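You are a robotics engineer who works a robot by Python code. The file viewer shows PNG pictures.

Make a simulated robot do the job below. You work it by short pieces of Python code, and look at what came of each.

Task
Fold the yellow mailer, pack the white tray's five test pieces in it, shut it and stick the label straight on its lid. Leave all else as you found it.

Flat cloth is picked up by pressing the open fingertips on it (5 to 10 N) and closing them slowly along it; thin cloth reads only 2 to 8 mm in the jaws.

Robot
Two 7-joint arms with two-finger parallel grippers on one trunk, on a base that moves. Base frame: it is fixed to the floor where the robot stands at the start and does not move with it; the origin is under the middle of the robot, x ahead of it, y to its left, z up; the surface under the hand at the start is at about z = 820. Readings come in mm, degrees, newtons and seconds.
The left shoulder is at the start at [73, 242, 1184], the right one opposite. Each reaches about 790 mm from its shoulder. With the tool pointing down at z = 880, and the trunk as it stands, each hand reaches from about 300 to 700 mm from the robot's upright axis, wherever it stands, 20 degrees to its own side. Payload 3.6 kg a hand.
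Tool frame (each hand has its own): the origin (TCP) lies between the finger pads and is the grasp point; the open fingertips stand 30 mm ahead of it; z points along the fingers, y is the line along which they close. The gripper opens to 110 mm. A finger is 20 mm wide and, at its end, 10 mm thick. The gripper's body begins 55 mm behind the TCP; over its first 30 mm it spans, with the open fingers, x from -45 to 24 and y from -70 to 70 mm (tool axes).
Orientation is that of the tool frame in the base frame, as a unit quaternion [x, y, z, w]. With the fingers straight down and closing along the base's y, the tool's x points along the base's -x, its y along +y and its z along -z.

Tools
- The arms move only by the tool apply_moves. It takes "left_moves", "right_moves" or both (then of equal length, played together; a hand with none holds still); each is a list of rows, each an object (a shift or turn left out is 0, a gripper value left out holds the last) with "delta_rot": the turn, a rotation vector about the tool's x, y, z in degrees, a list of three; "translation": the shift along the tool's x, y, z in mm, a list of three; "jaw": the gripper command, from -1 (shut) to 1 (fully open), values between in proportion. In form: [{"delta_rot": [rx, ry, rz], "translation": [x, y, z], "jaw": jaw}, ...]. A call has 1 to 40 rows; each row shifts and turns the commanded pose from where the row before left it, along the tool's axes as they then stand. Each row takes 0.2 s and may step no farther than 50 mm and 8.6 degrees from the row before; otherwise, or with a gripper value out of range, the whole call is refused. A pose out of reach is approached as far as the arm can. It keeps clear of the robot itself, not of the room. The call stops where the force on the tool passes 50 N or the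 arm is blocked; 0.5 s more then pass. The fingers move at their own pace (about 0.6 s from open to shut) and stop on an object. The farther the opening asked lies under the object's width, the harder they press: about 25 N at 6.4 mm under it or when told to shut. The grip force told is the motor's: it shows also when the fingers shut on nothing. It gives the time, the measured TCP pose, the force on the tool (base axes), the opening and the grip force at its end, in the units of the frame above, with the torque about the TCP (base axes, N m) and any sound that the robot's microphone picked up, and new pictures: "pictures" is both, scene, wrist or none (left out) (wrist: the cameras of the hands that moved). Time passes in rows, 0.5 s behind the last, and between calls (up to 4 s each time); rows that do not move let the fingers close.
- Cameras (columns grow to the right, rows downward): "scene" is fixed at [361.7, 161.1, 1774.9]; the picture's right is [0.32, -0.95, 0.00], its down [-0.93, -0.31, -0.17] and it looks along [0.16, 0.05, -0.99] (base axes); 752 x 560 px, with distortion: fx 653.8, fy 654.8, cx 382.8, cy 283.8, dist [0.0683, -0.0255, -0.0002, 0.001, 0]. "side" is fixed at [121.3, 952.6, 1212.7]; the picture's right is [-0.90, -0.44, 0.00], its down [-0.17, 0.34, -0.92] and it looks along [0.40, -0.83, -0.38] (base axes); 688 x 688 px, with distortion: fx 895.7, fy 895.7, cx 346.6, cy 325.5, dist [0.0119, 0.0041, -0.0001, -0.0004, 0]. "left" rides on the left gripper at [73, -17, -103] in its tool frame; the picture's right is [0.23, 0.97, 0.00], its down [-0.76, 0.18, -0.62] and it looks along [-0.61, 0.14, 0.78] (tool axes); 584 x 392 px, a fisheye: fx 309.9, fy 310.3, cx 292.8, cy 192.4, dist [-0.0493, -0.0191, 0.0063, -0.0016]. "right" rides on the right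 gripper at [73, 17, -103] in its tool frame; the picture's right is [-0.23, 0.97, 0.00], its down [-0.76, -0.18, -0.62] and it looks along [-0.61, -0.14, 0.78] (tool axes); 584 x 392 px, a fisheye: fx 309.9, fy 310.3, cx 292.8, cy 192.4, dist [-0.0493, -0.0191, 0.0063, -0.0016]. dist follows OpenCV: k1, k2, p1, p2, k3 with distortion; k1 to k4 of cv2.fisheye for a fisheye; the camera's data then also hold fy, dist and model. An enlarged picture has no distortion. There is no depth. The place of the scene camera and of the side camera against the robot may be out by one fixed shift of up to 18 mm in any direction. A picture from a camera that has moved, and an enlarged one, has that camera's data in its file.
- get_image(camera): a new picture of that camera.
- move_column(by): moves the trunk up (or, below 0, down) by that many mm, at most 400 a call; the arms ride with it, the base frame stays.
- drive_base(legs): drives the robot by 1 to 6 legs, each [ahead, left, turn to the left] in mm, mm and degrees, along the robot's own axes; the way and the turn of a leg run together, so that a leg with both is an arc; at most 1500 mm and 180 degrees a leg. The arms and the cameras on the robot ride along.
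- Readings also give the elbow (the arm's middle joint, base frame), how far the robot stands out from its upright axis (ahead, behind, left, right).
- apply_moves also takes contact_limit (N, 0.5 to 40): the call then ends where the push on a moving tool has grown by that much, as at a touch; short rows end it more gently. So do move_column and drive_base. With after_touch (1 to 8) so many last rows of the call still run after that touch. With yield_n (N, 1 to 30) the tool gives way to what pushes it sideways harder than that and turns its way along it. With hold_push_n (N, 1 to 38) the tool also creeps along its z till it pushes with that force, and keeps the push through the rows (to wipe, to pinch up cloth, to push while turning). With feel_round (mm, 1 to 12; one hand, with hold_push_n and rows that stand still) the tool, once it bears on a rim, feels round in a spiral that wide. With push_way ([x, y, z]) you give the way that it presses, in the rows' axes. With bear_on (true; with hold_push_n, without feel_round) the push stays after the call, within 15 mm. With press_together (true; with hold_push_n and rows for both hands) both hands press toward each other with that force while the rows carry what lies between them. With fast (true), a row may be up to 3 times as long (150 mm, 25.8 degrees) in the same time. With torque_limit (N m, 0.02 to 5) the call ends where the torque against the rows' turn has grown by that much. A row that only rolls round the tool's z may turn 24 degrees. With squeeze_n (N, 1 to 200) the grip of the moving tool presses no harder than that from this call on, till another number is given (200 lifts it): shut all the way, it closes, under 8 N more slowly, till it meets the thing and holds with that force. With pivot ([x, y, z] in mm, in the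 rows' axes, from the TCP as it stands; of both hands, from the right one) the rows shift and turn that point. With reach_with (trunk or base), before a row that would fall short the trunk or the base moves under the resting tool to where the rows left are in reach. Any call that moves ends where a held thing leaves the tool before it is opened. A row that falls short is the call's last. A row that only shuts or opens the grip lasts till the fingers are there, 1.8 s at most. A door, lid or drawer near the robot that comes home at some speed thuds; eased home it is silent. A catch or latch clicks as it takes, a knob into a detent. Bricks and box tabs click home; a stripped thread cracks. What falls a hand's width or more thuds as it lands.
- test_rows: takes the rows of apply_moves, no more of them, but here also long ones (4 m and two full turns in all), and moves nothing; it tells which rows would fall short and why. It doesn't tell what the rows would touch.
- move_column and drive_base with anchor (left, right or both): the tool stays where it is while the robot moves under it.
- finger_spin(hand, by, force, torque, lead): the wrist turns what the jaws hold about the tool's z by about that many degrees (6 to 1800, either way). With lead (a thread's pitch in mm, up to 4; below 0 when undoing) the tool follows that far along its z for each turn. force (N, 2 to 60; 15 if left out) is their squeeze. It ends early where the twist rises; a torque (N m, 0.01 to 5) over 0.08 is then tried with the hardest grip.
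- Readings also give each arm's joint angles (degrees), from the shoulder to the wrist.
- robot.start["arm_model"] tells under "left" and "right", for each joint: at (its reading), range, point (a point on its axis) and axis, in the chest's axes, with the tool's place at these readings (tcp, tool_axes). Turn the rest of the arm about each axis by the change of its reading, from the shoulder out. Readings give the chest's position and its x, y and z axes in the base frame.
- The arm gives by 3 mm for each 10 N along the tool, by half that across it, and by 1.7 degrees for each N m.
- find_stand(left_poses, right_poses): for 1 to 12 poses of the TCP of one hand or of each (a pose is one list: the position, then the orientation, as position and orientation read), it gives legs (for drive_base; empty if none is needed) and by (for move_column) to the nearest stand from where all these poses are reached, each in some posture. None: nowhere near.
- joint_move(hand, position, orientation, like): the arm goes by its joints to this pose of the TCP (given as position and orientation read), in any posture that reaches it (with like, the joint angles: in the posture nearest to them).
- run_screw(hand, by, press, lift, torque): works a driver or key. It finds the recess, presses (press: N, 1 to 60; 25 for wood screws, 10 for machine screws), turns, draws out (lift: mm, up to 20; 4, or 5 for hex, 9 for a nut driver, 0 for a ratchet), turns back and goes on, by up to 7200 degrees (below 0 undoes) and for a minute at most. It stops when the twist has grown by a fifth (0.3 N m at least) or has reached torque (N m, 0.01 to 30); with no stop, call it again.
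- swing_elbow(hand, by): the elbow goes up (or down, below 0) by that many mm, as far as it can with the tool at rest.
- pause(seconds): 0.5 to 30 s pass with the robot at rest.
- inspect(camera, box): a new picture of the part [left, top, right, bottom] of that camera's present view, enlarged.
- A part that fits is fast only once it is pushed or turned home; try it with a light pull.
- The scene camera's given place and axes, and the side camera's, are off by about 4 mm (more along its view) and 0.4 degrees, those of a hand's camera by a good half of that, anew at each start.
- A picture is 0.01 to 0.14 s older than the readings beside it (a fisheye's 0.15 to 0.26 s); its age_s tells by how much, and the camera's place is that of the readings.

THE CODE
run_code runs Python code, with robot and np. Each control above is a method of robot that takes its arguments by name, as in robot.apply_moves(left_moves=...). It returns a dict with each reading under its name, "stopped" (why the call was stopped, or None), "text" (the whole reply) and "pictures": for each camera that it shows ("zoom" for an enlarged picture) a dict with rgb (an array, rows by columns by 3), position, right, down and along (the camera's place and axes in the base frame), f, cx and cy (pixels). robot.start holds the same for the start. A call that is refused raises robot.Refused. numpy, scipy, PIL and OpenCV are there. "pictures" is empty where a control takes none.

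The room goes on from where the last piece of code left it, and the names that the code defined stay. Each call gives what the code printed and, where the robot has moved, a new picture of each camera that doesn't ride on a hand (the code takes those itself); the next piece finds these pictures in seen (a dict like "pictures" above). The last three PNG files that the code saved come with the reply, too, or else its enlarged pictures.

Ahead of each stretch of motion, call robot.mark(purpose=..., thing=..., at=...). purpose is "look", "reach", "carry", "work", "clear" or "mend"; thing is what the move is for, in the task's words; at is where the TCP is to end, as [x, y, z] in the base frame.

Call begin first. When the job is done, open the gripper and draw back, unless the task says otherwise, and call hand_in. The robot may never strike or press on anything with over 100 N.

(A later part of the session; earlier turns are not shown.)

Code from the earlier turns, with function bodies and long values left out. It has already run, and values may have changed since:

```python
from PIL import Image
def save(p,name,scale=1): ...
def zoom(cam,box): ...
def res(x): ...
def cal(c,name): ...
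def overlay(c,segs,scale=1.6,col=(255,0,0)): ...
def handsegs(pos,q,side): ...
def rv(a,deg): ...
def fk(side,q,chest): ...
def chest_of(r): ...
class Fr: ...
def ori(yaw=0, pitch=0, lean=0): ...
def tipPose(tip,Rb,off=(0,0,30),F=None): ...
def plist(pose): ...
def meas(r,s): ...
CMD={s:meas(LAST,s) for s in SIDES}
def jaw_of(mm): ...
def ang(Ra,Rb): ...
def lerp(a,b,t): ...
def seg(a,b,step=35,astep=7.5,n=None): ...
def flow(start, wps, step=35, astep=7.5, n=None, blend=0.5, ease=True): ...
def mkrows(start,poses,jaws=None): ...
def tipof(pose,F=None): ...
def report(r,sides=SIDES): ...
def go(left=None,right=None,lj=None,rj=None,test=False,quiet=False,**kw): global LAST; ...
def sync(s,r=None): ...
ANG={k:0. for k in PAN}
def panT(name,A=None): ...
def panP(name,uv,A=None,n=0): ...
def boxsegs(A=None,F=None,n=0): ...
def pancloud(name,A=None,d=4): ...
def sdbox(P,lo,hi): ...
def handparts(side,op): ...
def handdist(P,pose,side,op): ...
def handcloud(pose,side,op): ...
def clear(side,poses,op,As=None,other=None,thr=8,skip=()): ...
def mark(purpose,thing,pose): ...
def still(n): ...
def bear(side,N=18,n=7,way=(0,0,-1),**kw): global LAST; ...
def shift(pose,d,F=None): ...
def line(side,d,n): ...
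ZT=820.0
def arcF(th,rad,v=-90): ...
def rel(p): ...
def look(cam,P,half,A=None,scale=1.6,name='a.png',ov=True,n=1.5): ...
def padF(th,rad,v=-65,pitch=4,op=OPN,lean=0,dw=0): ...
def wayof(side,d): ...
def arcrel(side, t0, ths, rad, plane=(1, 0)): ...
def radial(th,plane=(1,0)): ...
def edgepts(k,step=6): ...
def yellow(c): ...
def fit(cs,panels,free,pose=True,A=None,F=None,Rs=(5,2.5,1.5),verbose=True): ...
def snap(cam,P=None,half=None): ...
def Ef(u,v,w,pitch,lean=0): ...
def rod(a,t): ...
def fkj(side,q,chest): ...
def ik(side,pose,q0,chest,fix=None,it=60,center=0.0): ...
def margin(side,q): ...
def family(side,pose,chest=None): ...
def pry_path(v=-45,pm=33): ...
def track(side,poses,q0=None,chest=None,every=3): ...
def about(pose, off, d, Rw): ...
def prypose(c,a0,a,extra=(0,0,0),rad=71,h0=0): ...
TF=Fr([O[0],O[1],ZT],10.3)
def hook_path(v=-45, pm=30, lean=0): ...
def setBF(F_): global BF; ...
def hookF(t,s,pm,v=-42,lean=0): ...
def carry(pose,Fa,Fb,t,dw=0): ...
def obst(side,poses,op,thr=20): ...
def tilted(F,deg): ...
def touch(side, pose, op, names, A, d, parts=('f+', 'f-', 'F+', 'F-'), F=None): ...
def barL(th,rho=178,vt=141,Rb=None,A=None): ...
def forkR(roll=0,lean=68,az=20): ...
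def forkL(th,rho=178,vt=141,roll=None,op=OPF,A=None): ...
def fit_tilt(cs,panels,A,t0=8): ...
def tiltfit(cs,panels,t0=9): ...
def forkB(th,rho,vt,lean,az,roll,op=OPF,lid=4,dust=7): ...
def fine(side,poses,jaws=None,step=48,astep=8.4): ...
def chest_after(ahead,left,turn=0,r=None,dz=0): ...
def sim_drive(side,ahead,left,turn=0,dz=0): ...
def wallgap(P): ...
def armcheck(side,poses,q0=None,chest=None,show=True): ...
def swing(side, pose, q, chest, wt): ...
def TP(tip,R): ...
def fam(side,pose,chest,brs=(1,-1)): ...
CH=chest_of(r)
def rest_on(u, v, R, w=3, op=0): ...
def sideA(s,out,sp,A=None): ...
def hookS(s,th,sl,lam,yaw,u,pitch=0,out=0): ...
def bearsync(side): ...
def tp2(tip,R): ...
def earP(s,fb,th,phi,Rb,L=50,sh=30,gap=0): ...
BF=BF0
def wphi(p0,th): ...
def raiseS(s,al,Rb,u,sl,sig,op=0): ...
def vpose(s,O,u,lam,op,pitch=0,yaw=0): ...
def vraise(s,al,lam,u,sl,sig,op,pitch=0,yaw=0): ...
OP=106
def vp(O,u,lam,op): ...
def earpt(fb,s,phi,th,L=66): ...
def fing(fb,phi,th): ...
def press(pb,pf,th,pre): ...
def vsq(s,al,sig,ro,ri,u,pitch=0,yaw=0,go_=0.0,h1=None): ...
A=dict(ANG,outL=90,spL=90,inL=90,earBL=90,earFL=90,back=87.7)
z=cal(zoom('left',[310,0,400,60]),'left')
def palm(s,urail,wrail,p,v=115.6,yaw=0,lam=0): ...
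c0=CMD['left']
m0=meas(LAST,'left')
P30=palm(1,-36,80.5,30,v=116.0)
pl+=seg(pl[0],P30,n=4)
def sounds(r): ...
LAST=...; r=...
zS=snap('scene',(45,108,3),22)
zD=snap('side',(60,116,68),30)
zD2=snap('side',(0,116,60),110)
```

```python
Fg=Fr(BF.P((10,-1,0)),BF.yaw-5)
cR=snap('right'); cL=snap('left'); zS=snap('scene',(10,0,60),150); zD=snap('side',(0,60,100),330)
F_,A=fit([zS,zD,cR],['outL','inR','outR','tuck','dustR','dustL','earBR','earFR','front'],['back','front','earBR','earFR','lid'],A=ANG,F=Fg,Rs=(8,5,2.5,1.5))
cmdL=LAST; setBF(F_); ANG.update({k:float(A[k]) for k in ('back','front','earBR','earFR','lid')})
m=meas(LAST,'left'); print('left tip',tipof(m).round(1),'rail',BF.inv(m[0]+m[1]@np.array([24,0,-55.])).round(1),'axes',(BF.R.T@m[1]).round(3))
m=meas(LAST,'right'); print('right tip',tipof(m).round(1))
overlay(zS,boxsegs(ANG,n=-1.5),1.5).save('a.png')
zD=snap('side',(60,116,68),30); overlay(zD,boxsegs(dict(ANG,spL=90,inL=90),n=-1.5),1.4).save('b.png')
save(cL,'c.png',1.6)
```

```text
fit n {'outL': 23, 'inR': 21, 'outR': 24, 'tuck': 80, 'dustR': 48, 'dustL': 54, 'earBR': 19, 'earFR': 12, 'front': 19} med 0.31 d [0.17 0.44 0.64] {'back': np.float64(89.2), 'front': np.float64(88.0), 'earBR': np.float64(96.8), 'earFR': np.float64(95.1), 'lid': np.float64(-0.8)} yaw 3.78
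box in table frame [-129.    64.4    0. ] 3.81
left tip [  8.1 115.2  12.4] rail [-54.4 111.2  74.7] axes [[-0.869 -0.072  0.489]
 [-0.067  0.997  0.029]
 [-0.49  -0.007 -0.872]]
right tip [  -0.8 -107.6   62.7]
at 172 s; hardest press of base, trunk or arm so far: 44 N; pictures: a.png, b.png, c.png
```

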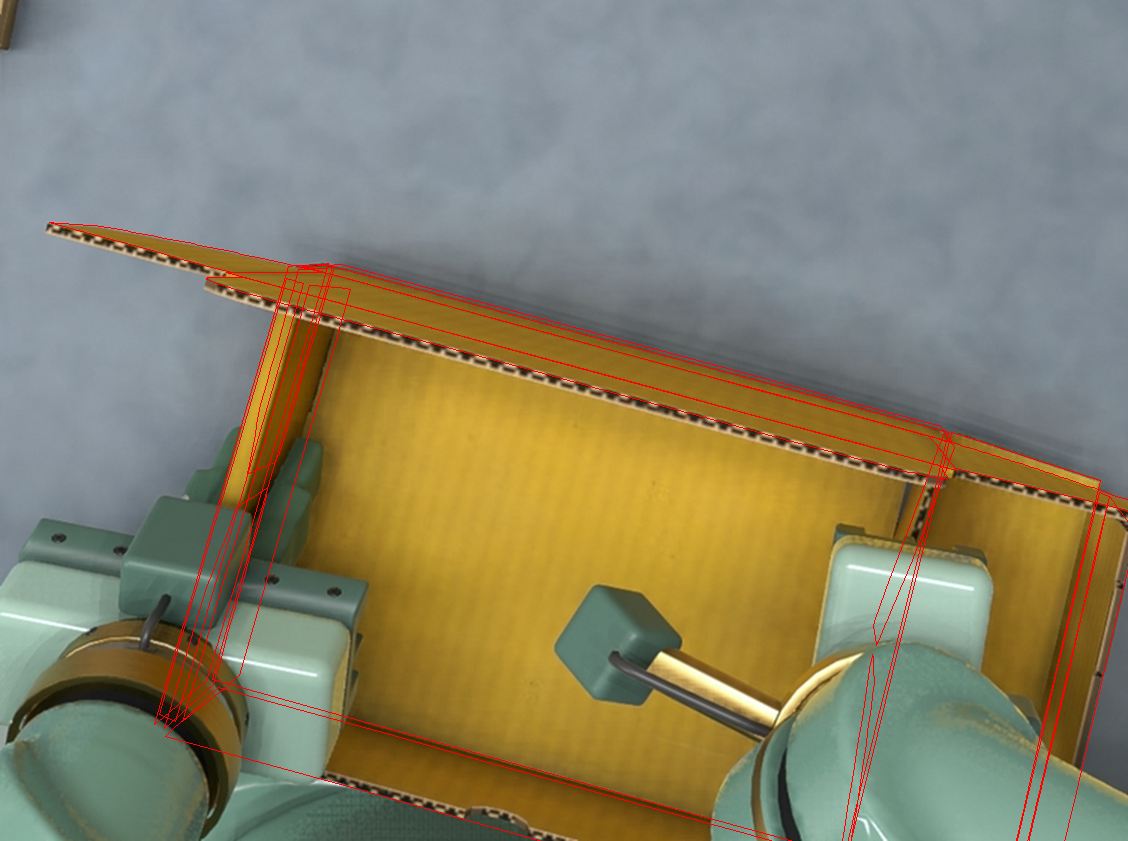

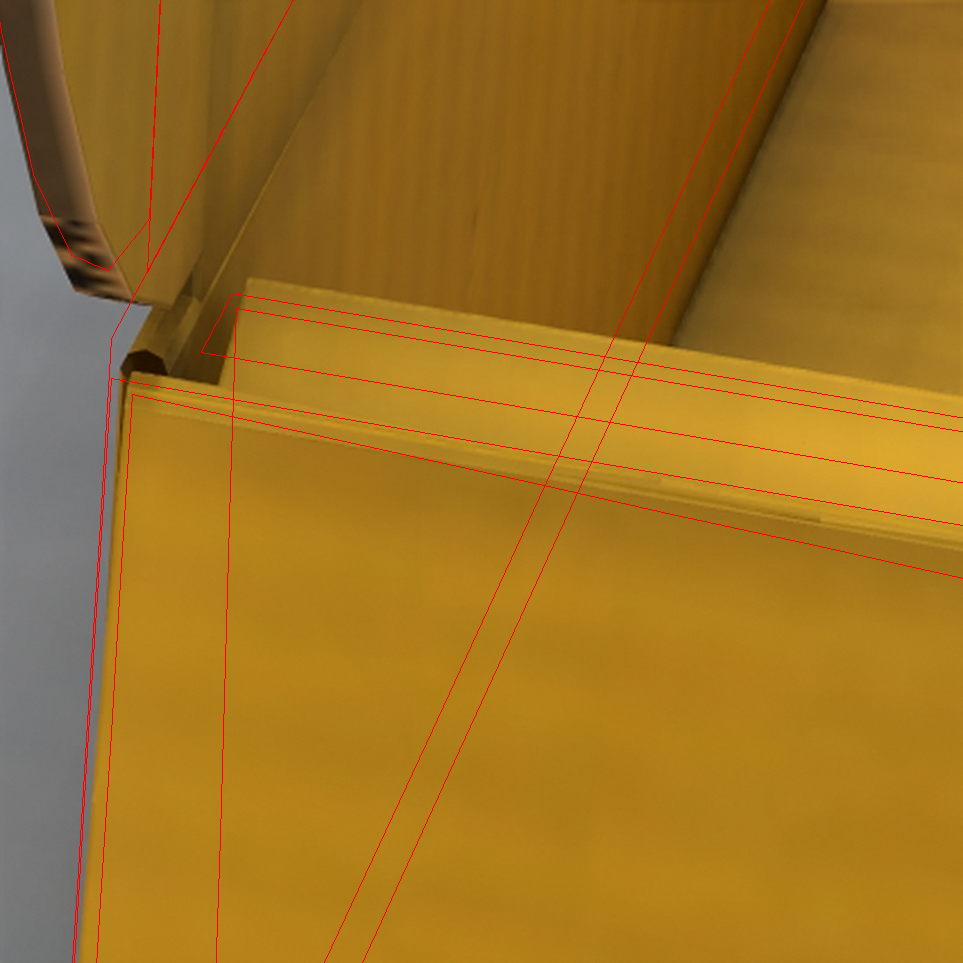

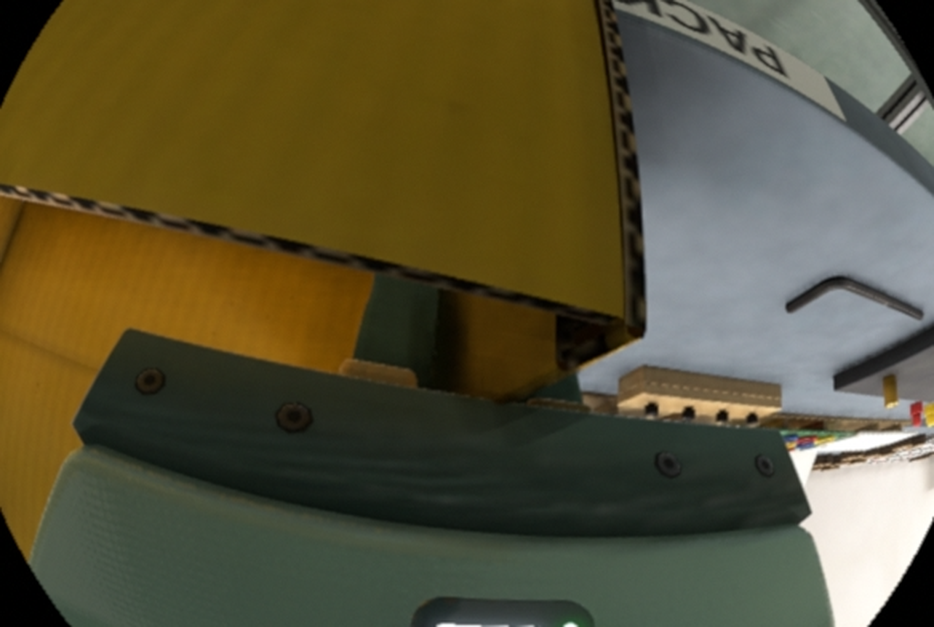

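```python
z=cal(zoom('left',[320,170,430,260]),'left'); 
im=Image.fromarray(np.clip(z['rgb'].astype(float)*1.8,0,255).astype(np.uint8)); im.resize((1000,int(1000*im.height/im.width)),Image.LANCZOS).save('a.png')
z2=dict(z); z2['rgb']=np.array(im); overlay(z2,boxsegs(dict(ANG,spL=90,inL=90),n=0),1.6).save('b.png')
print(BF.inv(z['position']).round(1))
zS=snap('scene',(42,110,3),16); save(zS,'c.png',1.3)
```

```text
[-118.4   93.6   90.1]
at 172 s; hardest press of base, trunk or arm so far: 44 N; pictures: a.png, b.png, c.png
```

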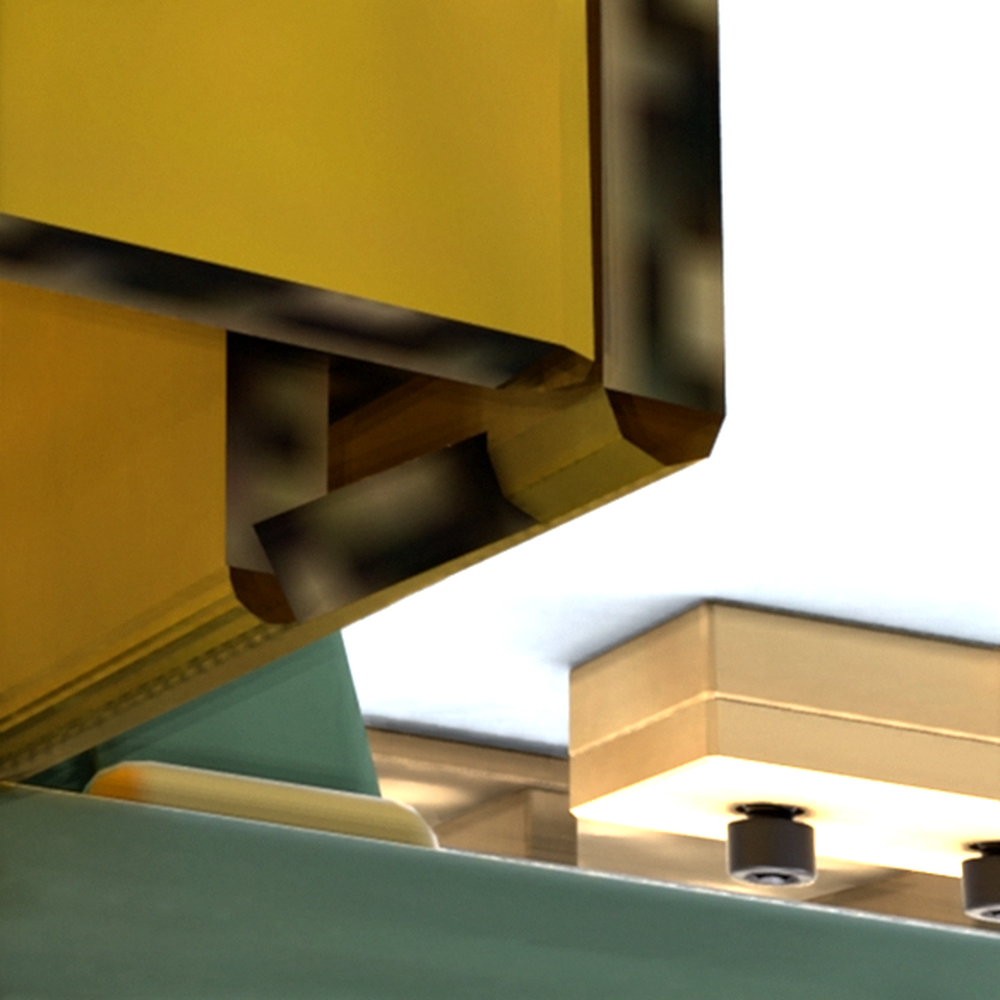

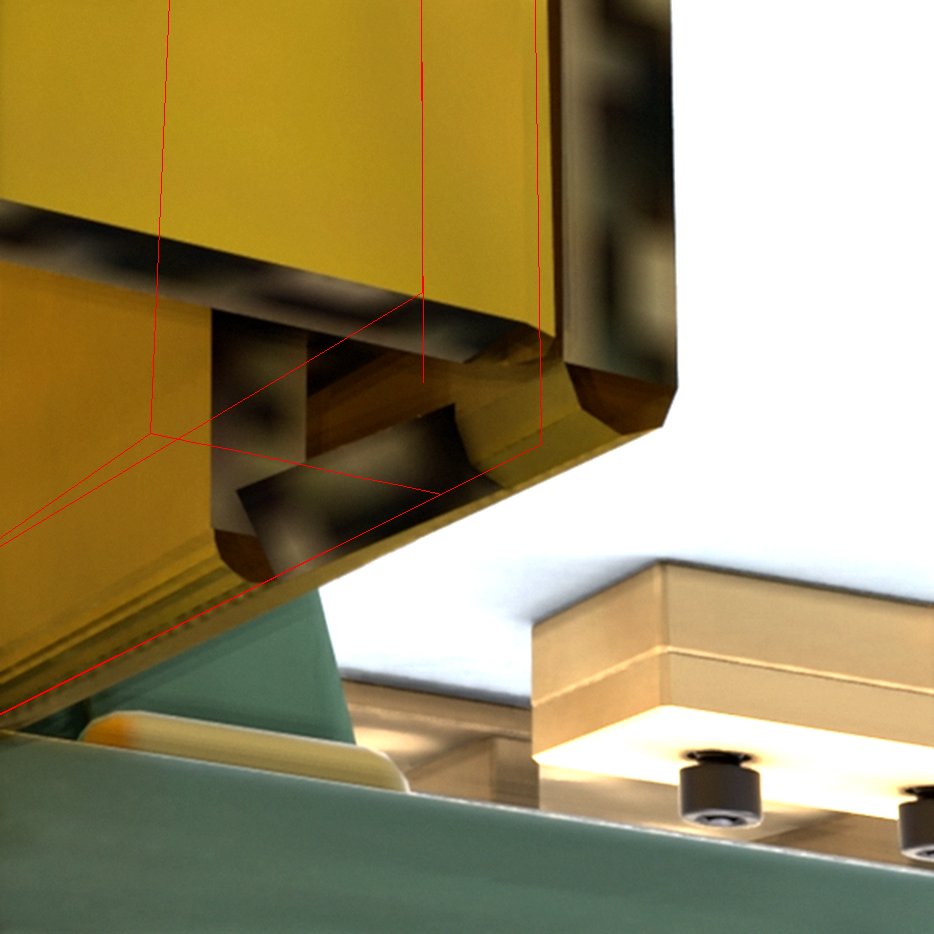

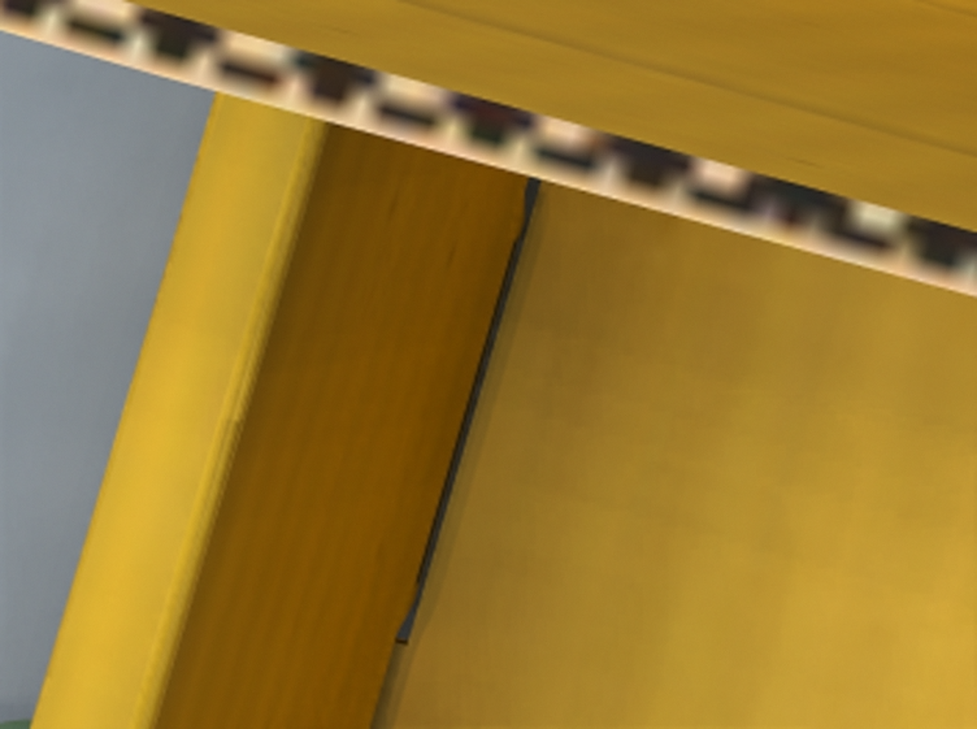

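```python
sync('left'); c0=CMD['left']
pl=[about(c0,(24,0,-55),(0,0,0),rv([0,1,0],-a)) for a in (1.7,3.5)]; pl+=[pl[-1]]*5
print(tipof(pl[-1]).round(1))
w=pl[-1][1].T@np.array([0,0,-1.])
r=go(left=pl,hold_push_n=34,push_way=[float(x) for x in w]); report(r,['right']); print(sounds(r))
m=meas(LAST,'left'); print('rail',BF.inv(m[0]+m[1]@np.array([24,0,-55.])).round(1))
def bright(z,name,k=1.8,W=900):
    im=Image.fromarray(np.clip(z['rgb'].astype(float)*k,0,255).astype(np.uint8)); im.resize((W,int(W*im.height/im.width)),Image.LANCZOS).save(name)
bright(zoom('left',[320,185,440,285]),'a.png')
zS=snap('scene',(42,110,3),16); save(zS,'b.png',1.1)
```

```text
[ 11.8 115.2  16.3]
  left tip [ 12.6 116.1  13. ] err [0. 0. 0.] 0.0 deg F [ 1.7 -0.9  5. ] T [-0.13  0.43 -0.17] open 12.7 grip 3.0 q [50.7, 18.6, -76.6, 118.9, 60.5, -126.2, 123.3]
  stopped: stopped in row 6 (left hand): the held thing left the tool; the commanded pose is now the measured one ['time: 173.7', "left joints allow a turn about the tool's z of: [340.0, -90.0]", 'heard: click, click', 'hardest press of base, trunk or arm so far: 44 N', 'stops so far: 2, the hardest at 62 N', 'stopped in row 6 (left hand): the held thing left the tool; the commanded pose is now the measured one']
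  right tip [   1.  -108.6   62.8] err [2.4 1.2 5.1] 0.7 deg F [ 1.6 -0.7  2.7] T [-0.06 -0.04 -0.01] open 18.2 grip 0.1 q [104.1, 48.4, -113.3, 125.8, -123.9, 85.6, -34.8]
  stopped: stopped in row 6 (left hand): the held thing left the tool; the commanded pose is now the measured one ['time: 173.7', "left joints allow a turn about the tool's z of: [340.0, -90.0]", 'heard: click, click', 'hardest press of base, trunk or arm so far: 44 N', 'stops so far: 2, the hardest at 62 N', 'stopped in row 6 (left hand): the held thing left the tool; the commanded pose is now the measured one']
['heard: click, click']
rail [-51.6 111.9  73.5]
at 174 s; hardest press of base, trunk or arm so far: 44 N; pictures: scene, side, a.png, b.png
```

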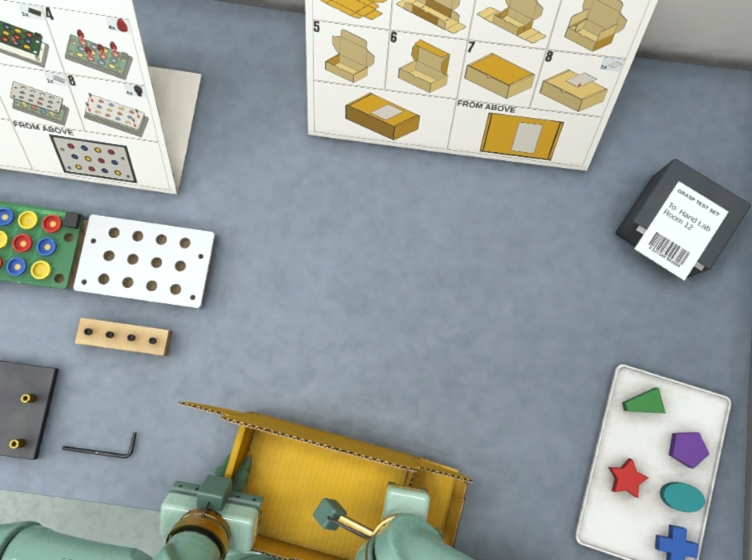

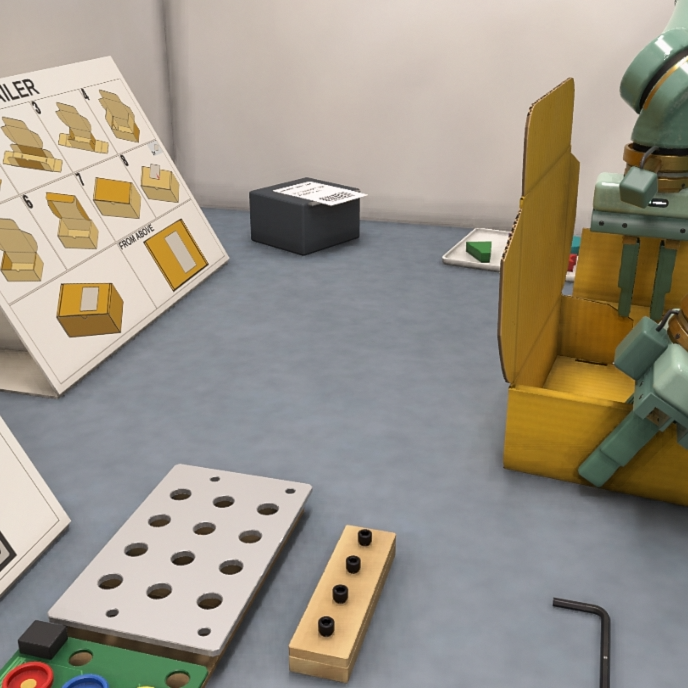

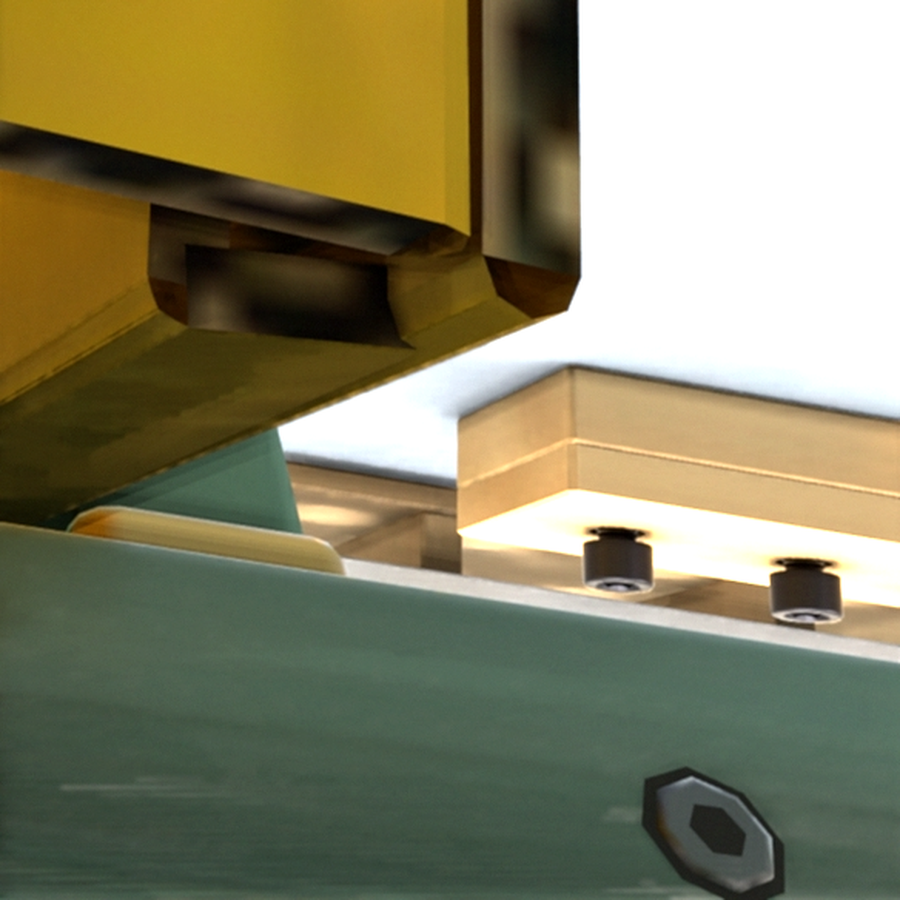

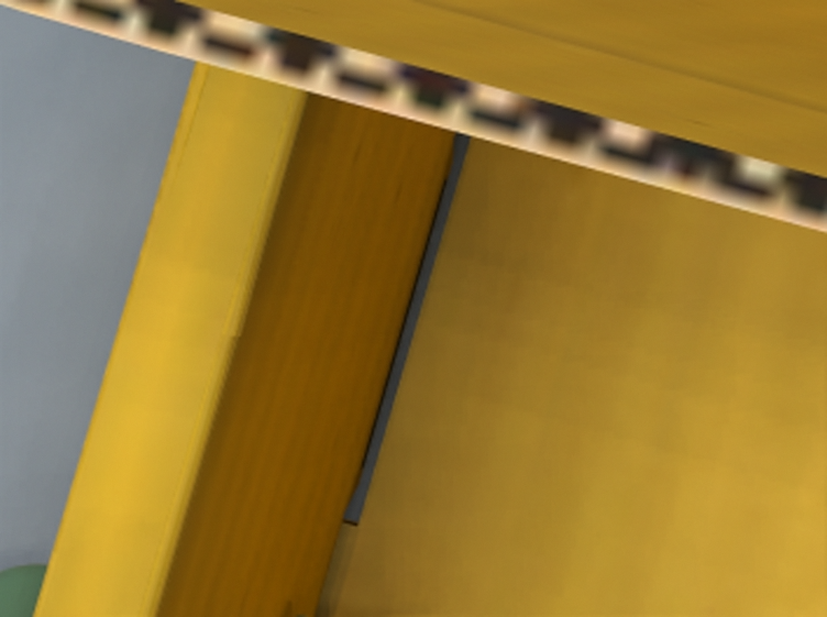

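```python
sync('left'); sync('right')
zS=snap('scene',(10,0,60),150); zD=snap('side',(0,60,100),330); cR=snap('right')
ANG.update(outL=90,spL=84,inL=96)
F_,A=fit([zS,zD,cR],['outL','inR','outR','tuck','dustR','dustL','earBR','earFR','front'],['back','front','lid','outR','inR'],A=ANG,Rs=(4,2.5,1.5))
setBF(F_); ANG.update({k:float(A[k]) for k in ('back','front','lid','outR','inR')}); ANG.update(earFR=87,earBR=87)
def vpose2(s,O,u,lam,op,pitch=0):
    Rb=ori(yaw=0,pitch=pitch,lean=s*lam); x=10*min(1,pitch/12)
    return tipPose((u,s*O[0],O[1]),Rb,off=(x,s*op/2,30))
def rollpath(s,ut):
    k='L' if s>0 else 'R'; out=[]
    for al,lam,p in ((42,61,8),(54,61,8),(66,62,8),(78,63,9),(89,64,10)):
        A=sideA(s,al,45); E=panP('out'+k,(0,s*(191.5-14)),A,-1.5); out.append((vpose2(s,(s*E[1],E[2]),ut,lam,OP,p),OP,A))
    A=sideA(s,89.5,45); E=panP('out'+k,(0,s*(190.5-13)),A,-2.0); O=(s*E[1],E[2])
    for lam,op,p in ((64,92,12),(63,78,14),(58,69,16)): out.append((vpose2(s,O,ut,lam,op,p),op,A))
    for (sg,ro,ri),p in zip([(52,13,48),(62,15,48),(72,18,48),(82,21,48),(92,24,48),(104,28,48),(116,32,49),(128,37,50),(140,42,51),(151,47,52),(161,51,54),(170,55,57)],(18,20,22,24,26,28,30,32,33,33,33,33)):
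        A=dict(ANG); A['out'+k]=89.5; A['sp'+k]=min(sg*0.45,58); A['in'+k]=sg-A['sp'+k]
        O=panP('out'+k,(0,s*(190.5-ro)),A,-2.0); I=panP('in'+k,(0,s*(197.5+ri)),A,-1.5)
        O=np.array([s*O[1],O[2]]); I=np.array([s*I[1],I[2]]); d=I-O; lam=max(1.5,np.degrees(np.arctan2(d[1],-d[0]))); op=np.linalg.norm(d)
        out.append((vpose2(s,O,ut,lam,op,p),op,A))
    return out
BF0=BF
for (tu,tv,yw) in ((-60,64,10),(-60,64,0),(-60,90,0),(-60,90,-10)):
    BF=Fr(TF.P((tu,tv,0)),yw); RP=rollpath(-1,20)
    print('--',tu,tv,yw)
    q=armcheck('right',flow(CMD['right'],[shift(RP[0][0],(0,-50,60)),RP[0][0]])); 
    for a,b in ((1,5),(5,13),(13,20)): q=armcheck('right',[x[0] for x in RP[a:b]],q)
clear('right',[x[0] for x in RP],[x[1] for x in RP],[x[2] for x in RP],thr=8)
print([(round(x[1],1),tipof(x[0]).round(0)) for x in RP[-5:]], BF.inv(RP[-1][0][0]+RP[-1][0][1]@np.array([24,0,-55.])))
BF=BF0
```

```text
fit n {'outL': 25, 'inR': 25, 'outR': 23, 'tuck': 77, 'dustR': 50, 'dustL': 56, 'earBR': 20, 'earFR': 14, 'front': 22} med 0.31 d [ 1.44  0.08 -0.15] {'back': np.float64(89.2), 'front': np.float64(87.6), 'lid': np.float64(-0.8), 'outR': np.float64(44.1), 'inR': np.float64(21.9)} yaw 3.67
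box in table frame [-127.6   63.9    0. ] 3.7
-- -60 64 10
arm right wall gap 52 table gap 140 joint margin -1 err 0.000 end q [ 74.  66. -88.  91. -47.  57. 157.] elbow TF [-317. -361.  299.]
arm right wall gap 79 table gap 148 joint margin 10 err 0.000 end q [ 77.  65. -92.  97. -41.  48. 162.] elbow TF [-310. -359.  305.]
arm right wall gap 75 table gap 141 joint margin -2 err 0.000 end q [ 109.   57. -128.  119. -133.   32. -100.] elbow TF [-269. -338.  381.]
arm right wall gap 107 table gap 155 joint margin -0 err 0.000 end q [  94.   52. -118.  122. -164.   64. -100.] elbow TF [-247. -318.  335.]
-- -60 64 0
arm right wall gap 43 table gap 140 joint margin -2 err 0.000 end q [ 76.  74. -95. 105. -39.  38. 165.] elbow TF [-354. -381.  317.]
arm right wall gap 60 table gap 148 joint margin 3 err 0.000 end q [  82.   71. -101.  109.  -34.   29.  168.] elbow TF [-338. -376.  322.]
arm right wall gap 62 table gap 141 joint margin -24 err 0.000 end q [ 135.   22. -171.  126.  -11.  -31. -154.] elbow TF [-207. -204.  512.]
arm right wall gap 276 table gap 155 joint margin -26 err 0.000 end q [ 128.    2. -172.  126.   22.  -47. -164.] elbow TF [-174.  -98.  494.]
-- -60 90 0
arm right wall gap 46 table gap 140 joint margin -4 err 0.000 end q [ 75.  72. -95. 107. -42.  33. 171.] elbow TF [-344. -376.  312.]
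arm right wall gap 65 table gap 148 joint margin -2 err 0.000 end q [  84.   68. -104.  111.  -33.   23.  172.] elbow TF [-323. -369.  323.]
arm right wall gap 69 table gap 141 joint margin -6 err 0.000 end q [ 123.   41. -148.  127.   32.  -36.  152.] elbow TF [-226. -283.  443.]
arm right wall gap 153 table gap 155 joint margin 4 err 0.000 end q [  96.   44. -121.  125.   53.  -78.  138.] elbow TF [-217. -287.  338.]
-- -60 90 -10
arm right wall gap 40 table gap 140 joint margin 0 err 0.000 end q [  71.   78.  -95.  120.  -50.   15. -170.] elbow TF [-375. -388.  318.]
arm right wall gap 53 table gap 148 joint margin 11 err 0.000 end q [  76.   73.  -97.  122.  -71.    8. -142.] elbow TF [-352. -380.  315.]
arm right wall gap 60 table gap 141 joint margin -17 err 0.000 end q [ 132.   18. -164.  132.   14.  -45. -157.] elbow TF [-195. -180.  507.]
arm right wall gap 297 table gap 156 joint margin -17 err 0.000 end q [ 126.    1. -163.  128.   44.  -56. -167.] elbow TF [-170.  -86.  486.]
clear right {('outR', 'f-'): (0.2, 0), ('spR', 'f-'): (2.9, 0), ('inR', 'f-'): (7.0, 0), ('earBR', 'f-'): (1.1, 19), ('inR', 'f+'): (0.1, 19), ('earBR', 'F-'): (3.3, 19), ('outR', 'F-'): (3.6, 19), ('spR', 'F-'): (8.0, 16), ('earFR', 'F-'): (6.0, 19), ('inR', 'F+'): (0.6, 19), ('spR', 'F+'): (1.6, 19), ('spR', 'body'): (5.2, 19), ('inR', 'body'): (5.2, 19)}
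[(np.float64(49.5), array([ 28., -98.,  47.])), (np.float64(42.6), array([  28., -101.,   40.])), (np.float64(35.0), array([  28., -105.,   34.])), (np.float64(27.3), array([  28., -109.,   30.])), (np.float64(19.5), array([  28., -112.,   25.]))] [ -38.03570593 -121.29969032   82.38748175]
at 174 s; hardest press of base, trunk or arm so far: 44 N; pictures: 411_zoom.png, 412_zoom.png
```

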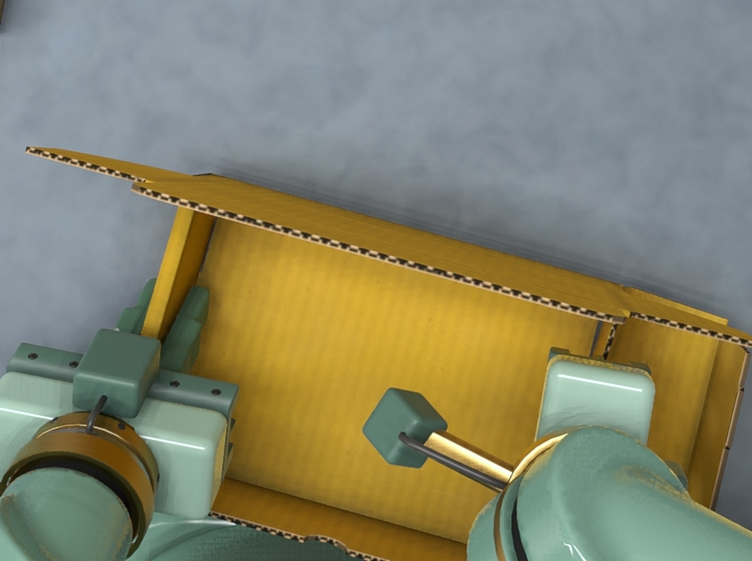

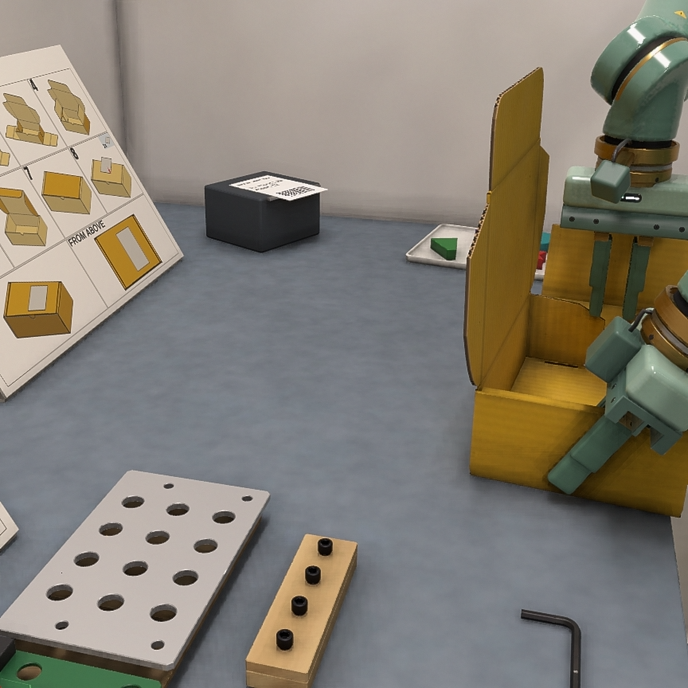

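```python
def runq(side,poses,q0,chest=None):
    q=np.array(q0,float); Q=[]; info=[]
    for p in poses:
        q,e,P=ik(side,p,q,chest or CH,it=20,center=0.02); Q.append(q.copy())
        X=TF.inv(np.linspace(P[3],P[5],8)); tg=(sdbox(X,(-184,-510,-60),(575,900,0))-np.linspace(68,52,8)).min()
        info.append((margin(side,q),wallgap(P) if side=='right' else 999,tg,e,P[3,2]-ZT))
    Q=np.array(Q); I=np.array(info)
    return Q,I
BF0=BF
for (tu,tv,yw) in ((-60,64,10),(-75,90,10),(-75,90,20)):
    BF=Fr(TF.P((tu,tv,0)),yw); RP=rollpath(-1,20); ps=[x[0] for x in RP]
    print('--',tu,tv,yw); fam('right',ps[0],CH,(1,))
    for q3 in (-75,-55,-35,-15):
        q,e,P=ik('right',ps[0],[40,40,q3,100,-90,70,-120],CH,fix=2,it=60)
        if e>0.01: continue
        Q,I=runq('right',ps,q)
        print(q3,'start',Q[0].round(0),'end',Q[-1].round(0),'margin %.0f wall %.0f table %.0f minq6 %.0f maxstep %.0f elbow w %.0f'%(I[:,0].min(),I[:,1].min(),I[:,2].min(),abs(Q[:,5]).min(),abs(np.diff(Q,axis=0)).max(),I[0,4]))
BF=BF0
```

```text
-- -60 64 10
    br 1 -135:w367 g92 m12 | -115:w336 g82 m25 | -95:w308 g78 m17 | -75:w280 g79 m11 | -55:w248 g86 m6 | -35:w209 g102 m3 | -15:w159 g138 m4 | 5:w110 g180 m14 | 25:w93 g180 m-10
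-75 start [ 64.  65. -76.  91. -54.  60. 161.] end [  90.   53. -112.  122. -165.   66. -104.] margin -2 wall 75 table 140 minq6 28 maxstep 343 elbow w 282
-55 start [ 50.  62. -56.  91. -67.  66. 165.] end [  79.   55.  -99.  122. -166.   70. -113.] margin -7 wall 76 table 140 minq6 40 maxstep 352 elbow w 251
-35 start [ 38.  56. -36.  91. -82.  76. 168.] end [  67.   55.  -85.  122. -168.   75. -121.] margin -6 wall 87 table 140 minq6 54 maxstep 353 elbow w 211
-15 start [  29.   44.  -15.   91. -103.   92.  168.] end [  57.   54.  -73.  122. -170.   80. -128.] margin -7 wall 115 table 109 minq6 76 maxstep 356 elbow w 159
-- -75 90 10
    br 1 -135:w369 g91 m12 | -115:w336 g80 m20 | -95:w307 g77 m11 | -75:w278 g78 m5 | -55:w246 g85 m0 | -35:w205 g101 m-2 | -15:w151 g141 m-1 | 5:w98 g206 m10 | 25:w84 g206 m-5
-75 start [ 63.  66. -76.  97. -55.  54. 166.] end [  91.   49. -114.  124. -168.   71.  -99.] margin -7 wall 76 table 140 minq6 23 maxstep 350 elbow w 281
-55 start [ 49.  63. -56.  97. -68.  60. 171.] end [  82.   51. -104.  124. -170.   75. -107.] margin -7 wall 77 table 140 minq6 35 maxstep 350 elbow w 249
-35 start [ 35.  56. -36.  97. -83.  71. 174.] end [  68.   52.  -88.  124. -172.   81. -118.] margin -8 wall 94 table 138 minq6 54 maxstep 358 elbow w 207
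-15 start [  26.   43.  -15.   97. -104.   89.  173.] end [  62.   51.  -81.  124. -174.   83. -123.] margin -10 wall 119 table 111 minq6 72 maxstep 359 elbow w 151
-- -75 90 20
    br 1 -135:w367 g126 m12 | -115:w333 g111 m30 | -95:w300 g106 m22 | -75:w266 g107 m16 | -55:w230 g117 m12 | -35:w190 g139 m11 | -15:w146 g181 m16 | 5:w114 g210 m13
-75 start [ 67.  56. -76.  82. -61.  72. 155.] end [  88.   51. -109.  119. -160.   61. -114.] margin -7 wall 94 table 140 minq6 37 maxstep 348 elbow w 268
-55 start [ 55.  53. -56.  82. -76.  80. 159.] end [  77.   52.  -96.  119. -161.   66. -122.] margin -3 wall 98 table 140 minq6 51 maxstep 349 elbow w 232
-35 start [ 44.  46. -35.  82. -93.  92. 160.] end [  65.   52.  -82.  119. -163.   72. -132.] margin -4 wall 118 table 124 minq6 69 maxstep 352 elbow w 191
-15 start [  37.   34.  -15.   82. -116.  109.  156.] end [  53.   50.  -67.  119. -166.   78. -141.] margin -8 wall 130 table 94 minq6 78 maxstep 359 elbow w 147
at 174 s; hardest press of base, trunk or arm so far: 44 N; pictures: none, as the robot has not moved
```

```python
def vpose2(s,O,u,lam,op,pitch=0):
    Rb=ori(yaw=180,pitch=pitch,lean=s*lam); x=-10*min(1,pitch/12)
    return tipPose((u,s*O[0],O[1]),Rb,off=(x,-s*op/2,30))
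def rollpath(s,ut):
    k='L' if s>0 else 'R'; out=[]
    for al,lam,p in ((41,61,12),(54,61,12),(66,62,13),(78,63,14),(89,64,15)):
        A=sideA(s,max(al,44),45); E=panP('out'+k,(0,s*(191.5-14)),sideA(s,al,45),-1.5); out.append((vpose2(s,(s*E[1],E[2]),ut,lam,OP,p),OP,A))
    A=sideA(s,89.5,45); E=panP('out'+k,(0,s*(190.5-13)),A,-2.0); O=(s*E[1],E[2])
    for lam,op,p in ((64,92,17),(63,78,19),(57,69,21)): out.append((vpose2(s,O,ut,lam,op,p),op,A))
    for (sg,ro,ri),p in zip([(52,13,48),(62,15,48),(72,18,48),(82,21,48),(92,24,48),(104,28,48),(116,32,49),(128,37,50),(140,42,51),(151,47,52),(161,51,54),(170,55,57)],(23,24,25,25,25,25,25,25,25,25,25,25)):
        A=dict(ANG); A['out'+k]=89.5; A['sp'+k]=min(sg*0.45,58); A['in'+k]=sg-A['sp'+k]
        O=panP('out'+k,(0,s*(190.5-ro)),A,-2.0); I=panP('in'+k,(0,s*(197.5+ri)),A,-1.5)
        O=np.array([s*O[1],O[2]]); I=np.array([s*I[1],I[2]]); d=I-O; lam=max(1.5,np.degrees(np.arctan2(d[1],-d[0]))); op=np.linalg.norm(d)
        out.append((vpose2(s,O,ut,lam,op,p),op,A))
    return out
BF0=BF
for (tu,tv,yw) in ((-60,64,8),(-50,50,10),(-50,64,16)):
    BF=Fr(TF.P((tu,tv,0)),yw); RP=rollpath(-1,18); ps=[x[0] for x in RP]
    pa=flow(CMD['right'],[shift(CMD['right'],(0,0,70)),shift(ps[0],(0,-70,40)),ps[0]])
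    Q0,I0=runq('right',pa,LAST['right_joint angles']); Q,I=runq('right',ps,Q0[-1])
    print(tu,tv,yw,'approach margin %.0f wall %.0f'%(I0[:,0].min(),I0[:,1].min()),'start',Q[0].round(0),'end',Q[-1].round(0),'margin %.0f wall %.0f table %.0f minq6 %.0f maxstep %.0f elbow w %.0f'%(I[:,0].min(),I[:,1].min(),I[:,2].min(),abs(Q[:,5]).min(),abs(np.diff(Q,axis=0)).max(),I[0,4]))
    print(Q[:,4].round(0),Q[:,5].round(0))
clear('right',ps,[x[1] for x in RP],[x[2] for x in RP],thr=14,skip=('earBR','earFR'))
print(BF.inv(ps[-1][0]+ps[-1][1]@np.array([-45,0,-57.])))
BF=BF0
```

```text
-60 64 8 approach margin 18 wall 57 start [ 69.  69. -84.  97. -46.  48. -18.] end [  91.   52. -109.  119. -151.   67.   68.] margin 13 wall 67 table 138 minq6 21 maxstep 24 elbow w 298
[ -46.  -47.  -47.  -46.  -46.  -44.  -45.  -58.  -79. -103. -120. -128.
 -134. -139. -143. -146. -148. -149. -150. -151.] [48. 46. 44. 41. 38. 35. 31. 25. 21. 23. 29. 37. 44. 51. 58. 63. 66. 66.
 67. 67.]
-50 50 10 approach margin 18 wall 64 start [ 69.  67. -83.  90. -47.  55. -23.] end [  90.   54. -107.  115. -147.   64.   61.] margin 17 wall 69 table 138 minq6 27 maxstep 19 elbow w 294
[ -47.  -48.  -47.  -46.  -46.  -44.  -44.  -55.  -70.  -90. -107. -117.
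 -125. -132. -138. -142. -144. -145. -146. -147.] [55. 54. 51. 48. 45. 42. 38. 32. 27. 27. 30. 36. 42. 49. 55. 60. 63. 63.
 64. 64.]
-50 64 16 approach margin 18 wall 82 start [ 71.  60. -82.  82. -51.  64. -26.] end [  89.   51. -106.  112. -142.   61.   54.] margin 22 wall 82 table 138 minq6 34 maxstep 15 elbow w 284
[ -51.  -52.  -51.  -50.  -50.  -49.  -49.  -57.  -68.  -82.  -96. -108.
 -117. -125. -132. -137. -140. -140. -142. -142.] [64. 63. 60. 57. 54. 51. 47. 41. 35. 34. 34. 38. 42. 48. 54. 58. 60. 60.
 61. 61.]
clear right {('outR', 'f+'): (0.3, 1), ('outR', 'F+'): (3.8, 19), ('spR', 'f+'): (5.4, 1), ('spR', 'F+'): (8.0, 16), ('inR', 'f+'): (10.5, 1), ('inR', 'F+'): (12.6, 0), ('inR', 'f-'): (0.0, 8), ('inR', 'F-'): (0.7, 19), ('spR', 'bulge'): (5.6, 19), ('inR', 'bulge'): (5.6, 19), ('outR', 'bulge'): (8.4, 19), ('spR', 'F-'): (1.6, 19), ('outR', 'f-'): (11.4, 19), ('outR', 'F-'): (8.0, 19), ('spR', 'body'): (12.7, 19), ('inR', 'body'): (12.7, 19)}
[ -50.48856132 -121.36050155   82.77786023]
at 174 s; hardest press of base, trunk or arm so far: 44 N; pictures: none, as the robot has not moved
```

```python
BF0=BF; cL0=CMD['left']
yh=np.degrees(np.arctan2(-cL0[1][0,1],cL0[1][1,1])); print('hand yaw',yh)
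piv=BF.P((-10,115.5,0)); Fa=Fr(piv-rv([0,0,1],yh)@np.array([-10,115.5,0]),yh); Fb=Fr(TF.P((-48,56,0)),14)
n=9; ts=(1-np.cos(np.pi*np.arange(1,n+1)/n))/2
pl=[cL0]*4+[carry(cL0,Fa,Fb,t,0.5) for t in ts]; ol=[12.7,12.7,7]
BF=Fb; RP=rollpath(-1,18)
wait=vpose2(-1,(-262,66),18,61,OP,12)
BF=BF0
cR0=CMD['right']; r0=shift(cR0,(0,0,22))
mid=tipPose((20,-150,160),ori(yaw=-115,lean=-18))
pr=[r0]+flow(r0,[shift(cR0,(0,-5,85)),mid,lerp(mid,shift(wait,(0,-25,75)),0.72),wait],step=42)
n=len(pr); orr=np.clip(np.interp(np.arange(n),[n-8,n-3],[18,OP]),18,OP)
pl=pl+[pl[-1]]*(n-len(pl)); print(n,len(pl),[tipof(p).round(0) for p in pr])
worst=[]
for i in range(1,n):
    t=0 if i<4 else ts[min(i-4,8)]; BF=Fr(Fa.o+(Fb.o-Fa.o)*t,Fa.yaw+(Fb.yaw-Fa.yaw)*t)
    for pp in (lerp(pr[i-1],pr[i],0.5),pr[i]):
        worst.append(min((round(float(min(handdist(BF.P(pancloud(k)),pp,'right',o).values())),0),k,i) for k in ('inR','outR','dustR','lid','tuck','back') for o in (orr[i],orr[min(n-1,i+1)])))
BF=BF0
print(sorted(worst)[:5]); obst('right',pr,orr); armcheck('right',pr); armcheck('left',pl)
t=go(left=pl,right=pr,lj=[jaw_of(o) for o in ol],rj=[jaw_of(o) for o in orr],test=True)
```

```text
hand yaw 8.055575610449054
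19 19 [array([  -0., -108.,   85.]), array([  -0., -110.,  105.]), array([   1., -116.,  140.]), array([   5., -124.,  150.]), array([   9., -132.,  154.]), array([  13., -138.,  156.]), array([  18., -139.,  159.]), array([  21., -125.,  161.]), array([ 24., -85., 163.]), array([ 27., -45., 166.]), array([ 30.,  -5., 168.]), array([ 33.,  36., 171.]), array([ 37.,  76., 174.]), array([ 40., 117., 173.]), array([ 44., 157., 167.]), array([ 48., 196., 156.]), array([ 51., 233., 139.]), array([ 54., 269., 122.]), array([ 56., 287., 113.])]
[(-10.0, 'lid', 17), (-9.0, 'lid', 16), (-7.0, 'lid', 16), (-5.0, 'tuck', 15), (-3.0, 'tuck', 15)]
obst right {}
arm right wall gap 75 table gap 163 joint margin 17 err 0.000 end q [  73.   10.  -83.   86. -113.   33.   63.] elbow TF [-176. -118.  231.]
arm left  table gap 87 joint margin 26 err 0.000 end q [  53.   13.  -71.  105.   58. -121.  118.] elbow TF [-236.  439.  149.]
test 19 rows: every row is in reach
at 174 s; hardest press of base, trunk or arm so far: 44 N; pictures: scene, side
```

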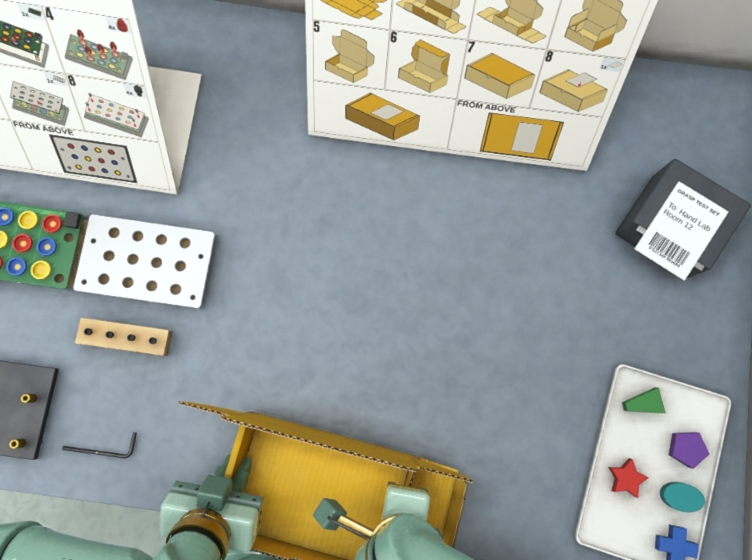

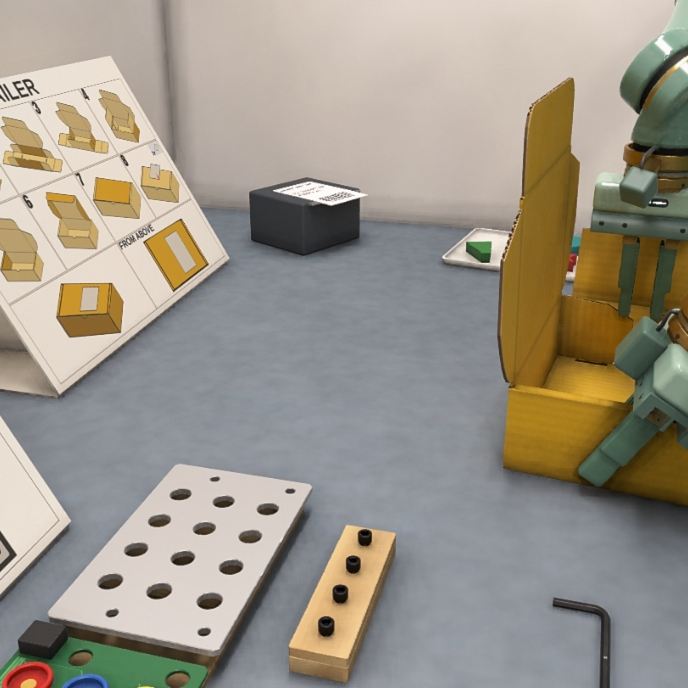

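```python
BF=Fb; wait=vpose2(-1,(255,62),18,61,OP,12); BF=BF0
mid=tipPose((20,-155,158),ori(yaw=-118,lean=-20))
pr=[r0]+flow(r0,[shift(cR0,(0,-5,85)),mid,lerp(mid,shift(wait,(0,-25,60)),0.75),wait],step=42,astep=8.2)
n=len(pr); orr=np.clip(np.interp(np.arange(n),[n-7,n-2],[18,OP]),18,OP)
pl=[cL0]*4+[carry(cL0,Fa,Fb,t,0.5) for t in ts]; pl=pl+[pl[-1]]*(n-len(pl)); print(n,len(pl),[tipof(p).round(0) for p in pr])
worst=[]
for i in range(1,n):
    t=0 if i<4 else ts[min(i-4,8)]; BF=Fr(Fa.o+(Fb.o-Fa.o)*t,Fa.yaw+(Fb.yaw-Fa.yaw)*t)
    for pp in (lerp(pr[i-1],pr[i],0.5),pr[i]):
        worst.append(min((round(float(min(handdist(BF.P(pancloud(k)),pp,'right',o).values())),0),k,i) for k in ('inR','outR','dustR','lid','tuck','back') for o in (orr[i],orr[min(n-1,i+1)])))
BF=BF0
print(sorted(worst)[:5]); obst('right',pr,orr); armcheck('right',pr)
t=go(left=pl,right=pr,lj=[jaw_of(o) for o in ol],rj=[jaw_of(o) for o in orr],test=True)
```

```text
17 17 [array([  -0., -108.,   85.]), array([  -0., -110.,  105.]), array([   1., -116.,  139.]), array([   5., -125.,  149.]), array([   9., -134.,  152.]), array([  14., -143.,  154.]), array([  20., -151.,  156.]), array([  29., -161.,  158.]), array([  41., -170.,  159.]), array([  54., -180.,  160.]), array([  68., -190.,  161.]), array([  82., -200.,  162.]), array([  96., -209.,  163.]), array([ 111., -217.,  158.]), array([ 126., -221.,  145.]), array([ 141., -221.,  122.]), array([ 149., -221.,  109.])]
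[(25.0, 'inR', 7), (25.0, 'inR', 7), (25.0, 'inR', 8), (26.0, 'inR', 6), (26.0, 'inR', 8)]
obst right {}
arm right wall gap 58 table gap 162 joint margin 17 err 0.000 end q [ 77.  65. -87.  71. -49.  80. -40.] elbow TF [-313. -361.  308.]
test 17 rows: every row is in reach
at 174 s; hardest press of base, trunk or arm so far: 44 N; pictures: scene, side
```

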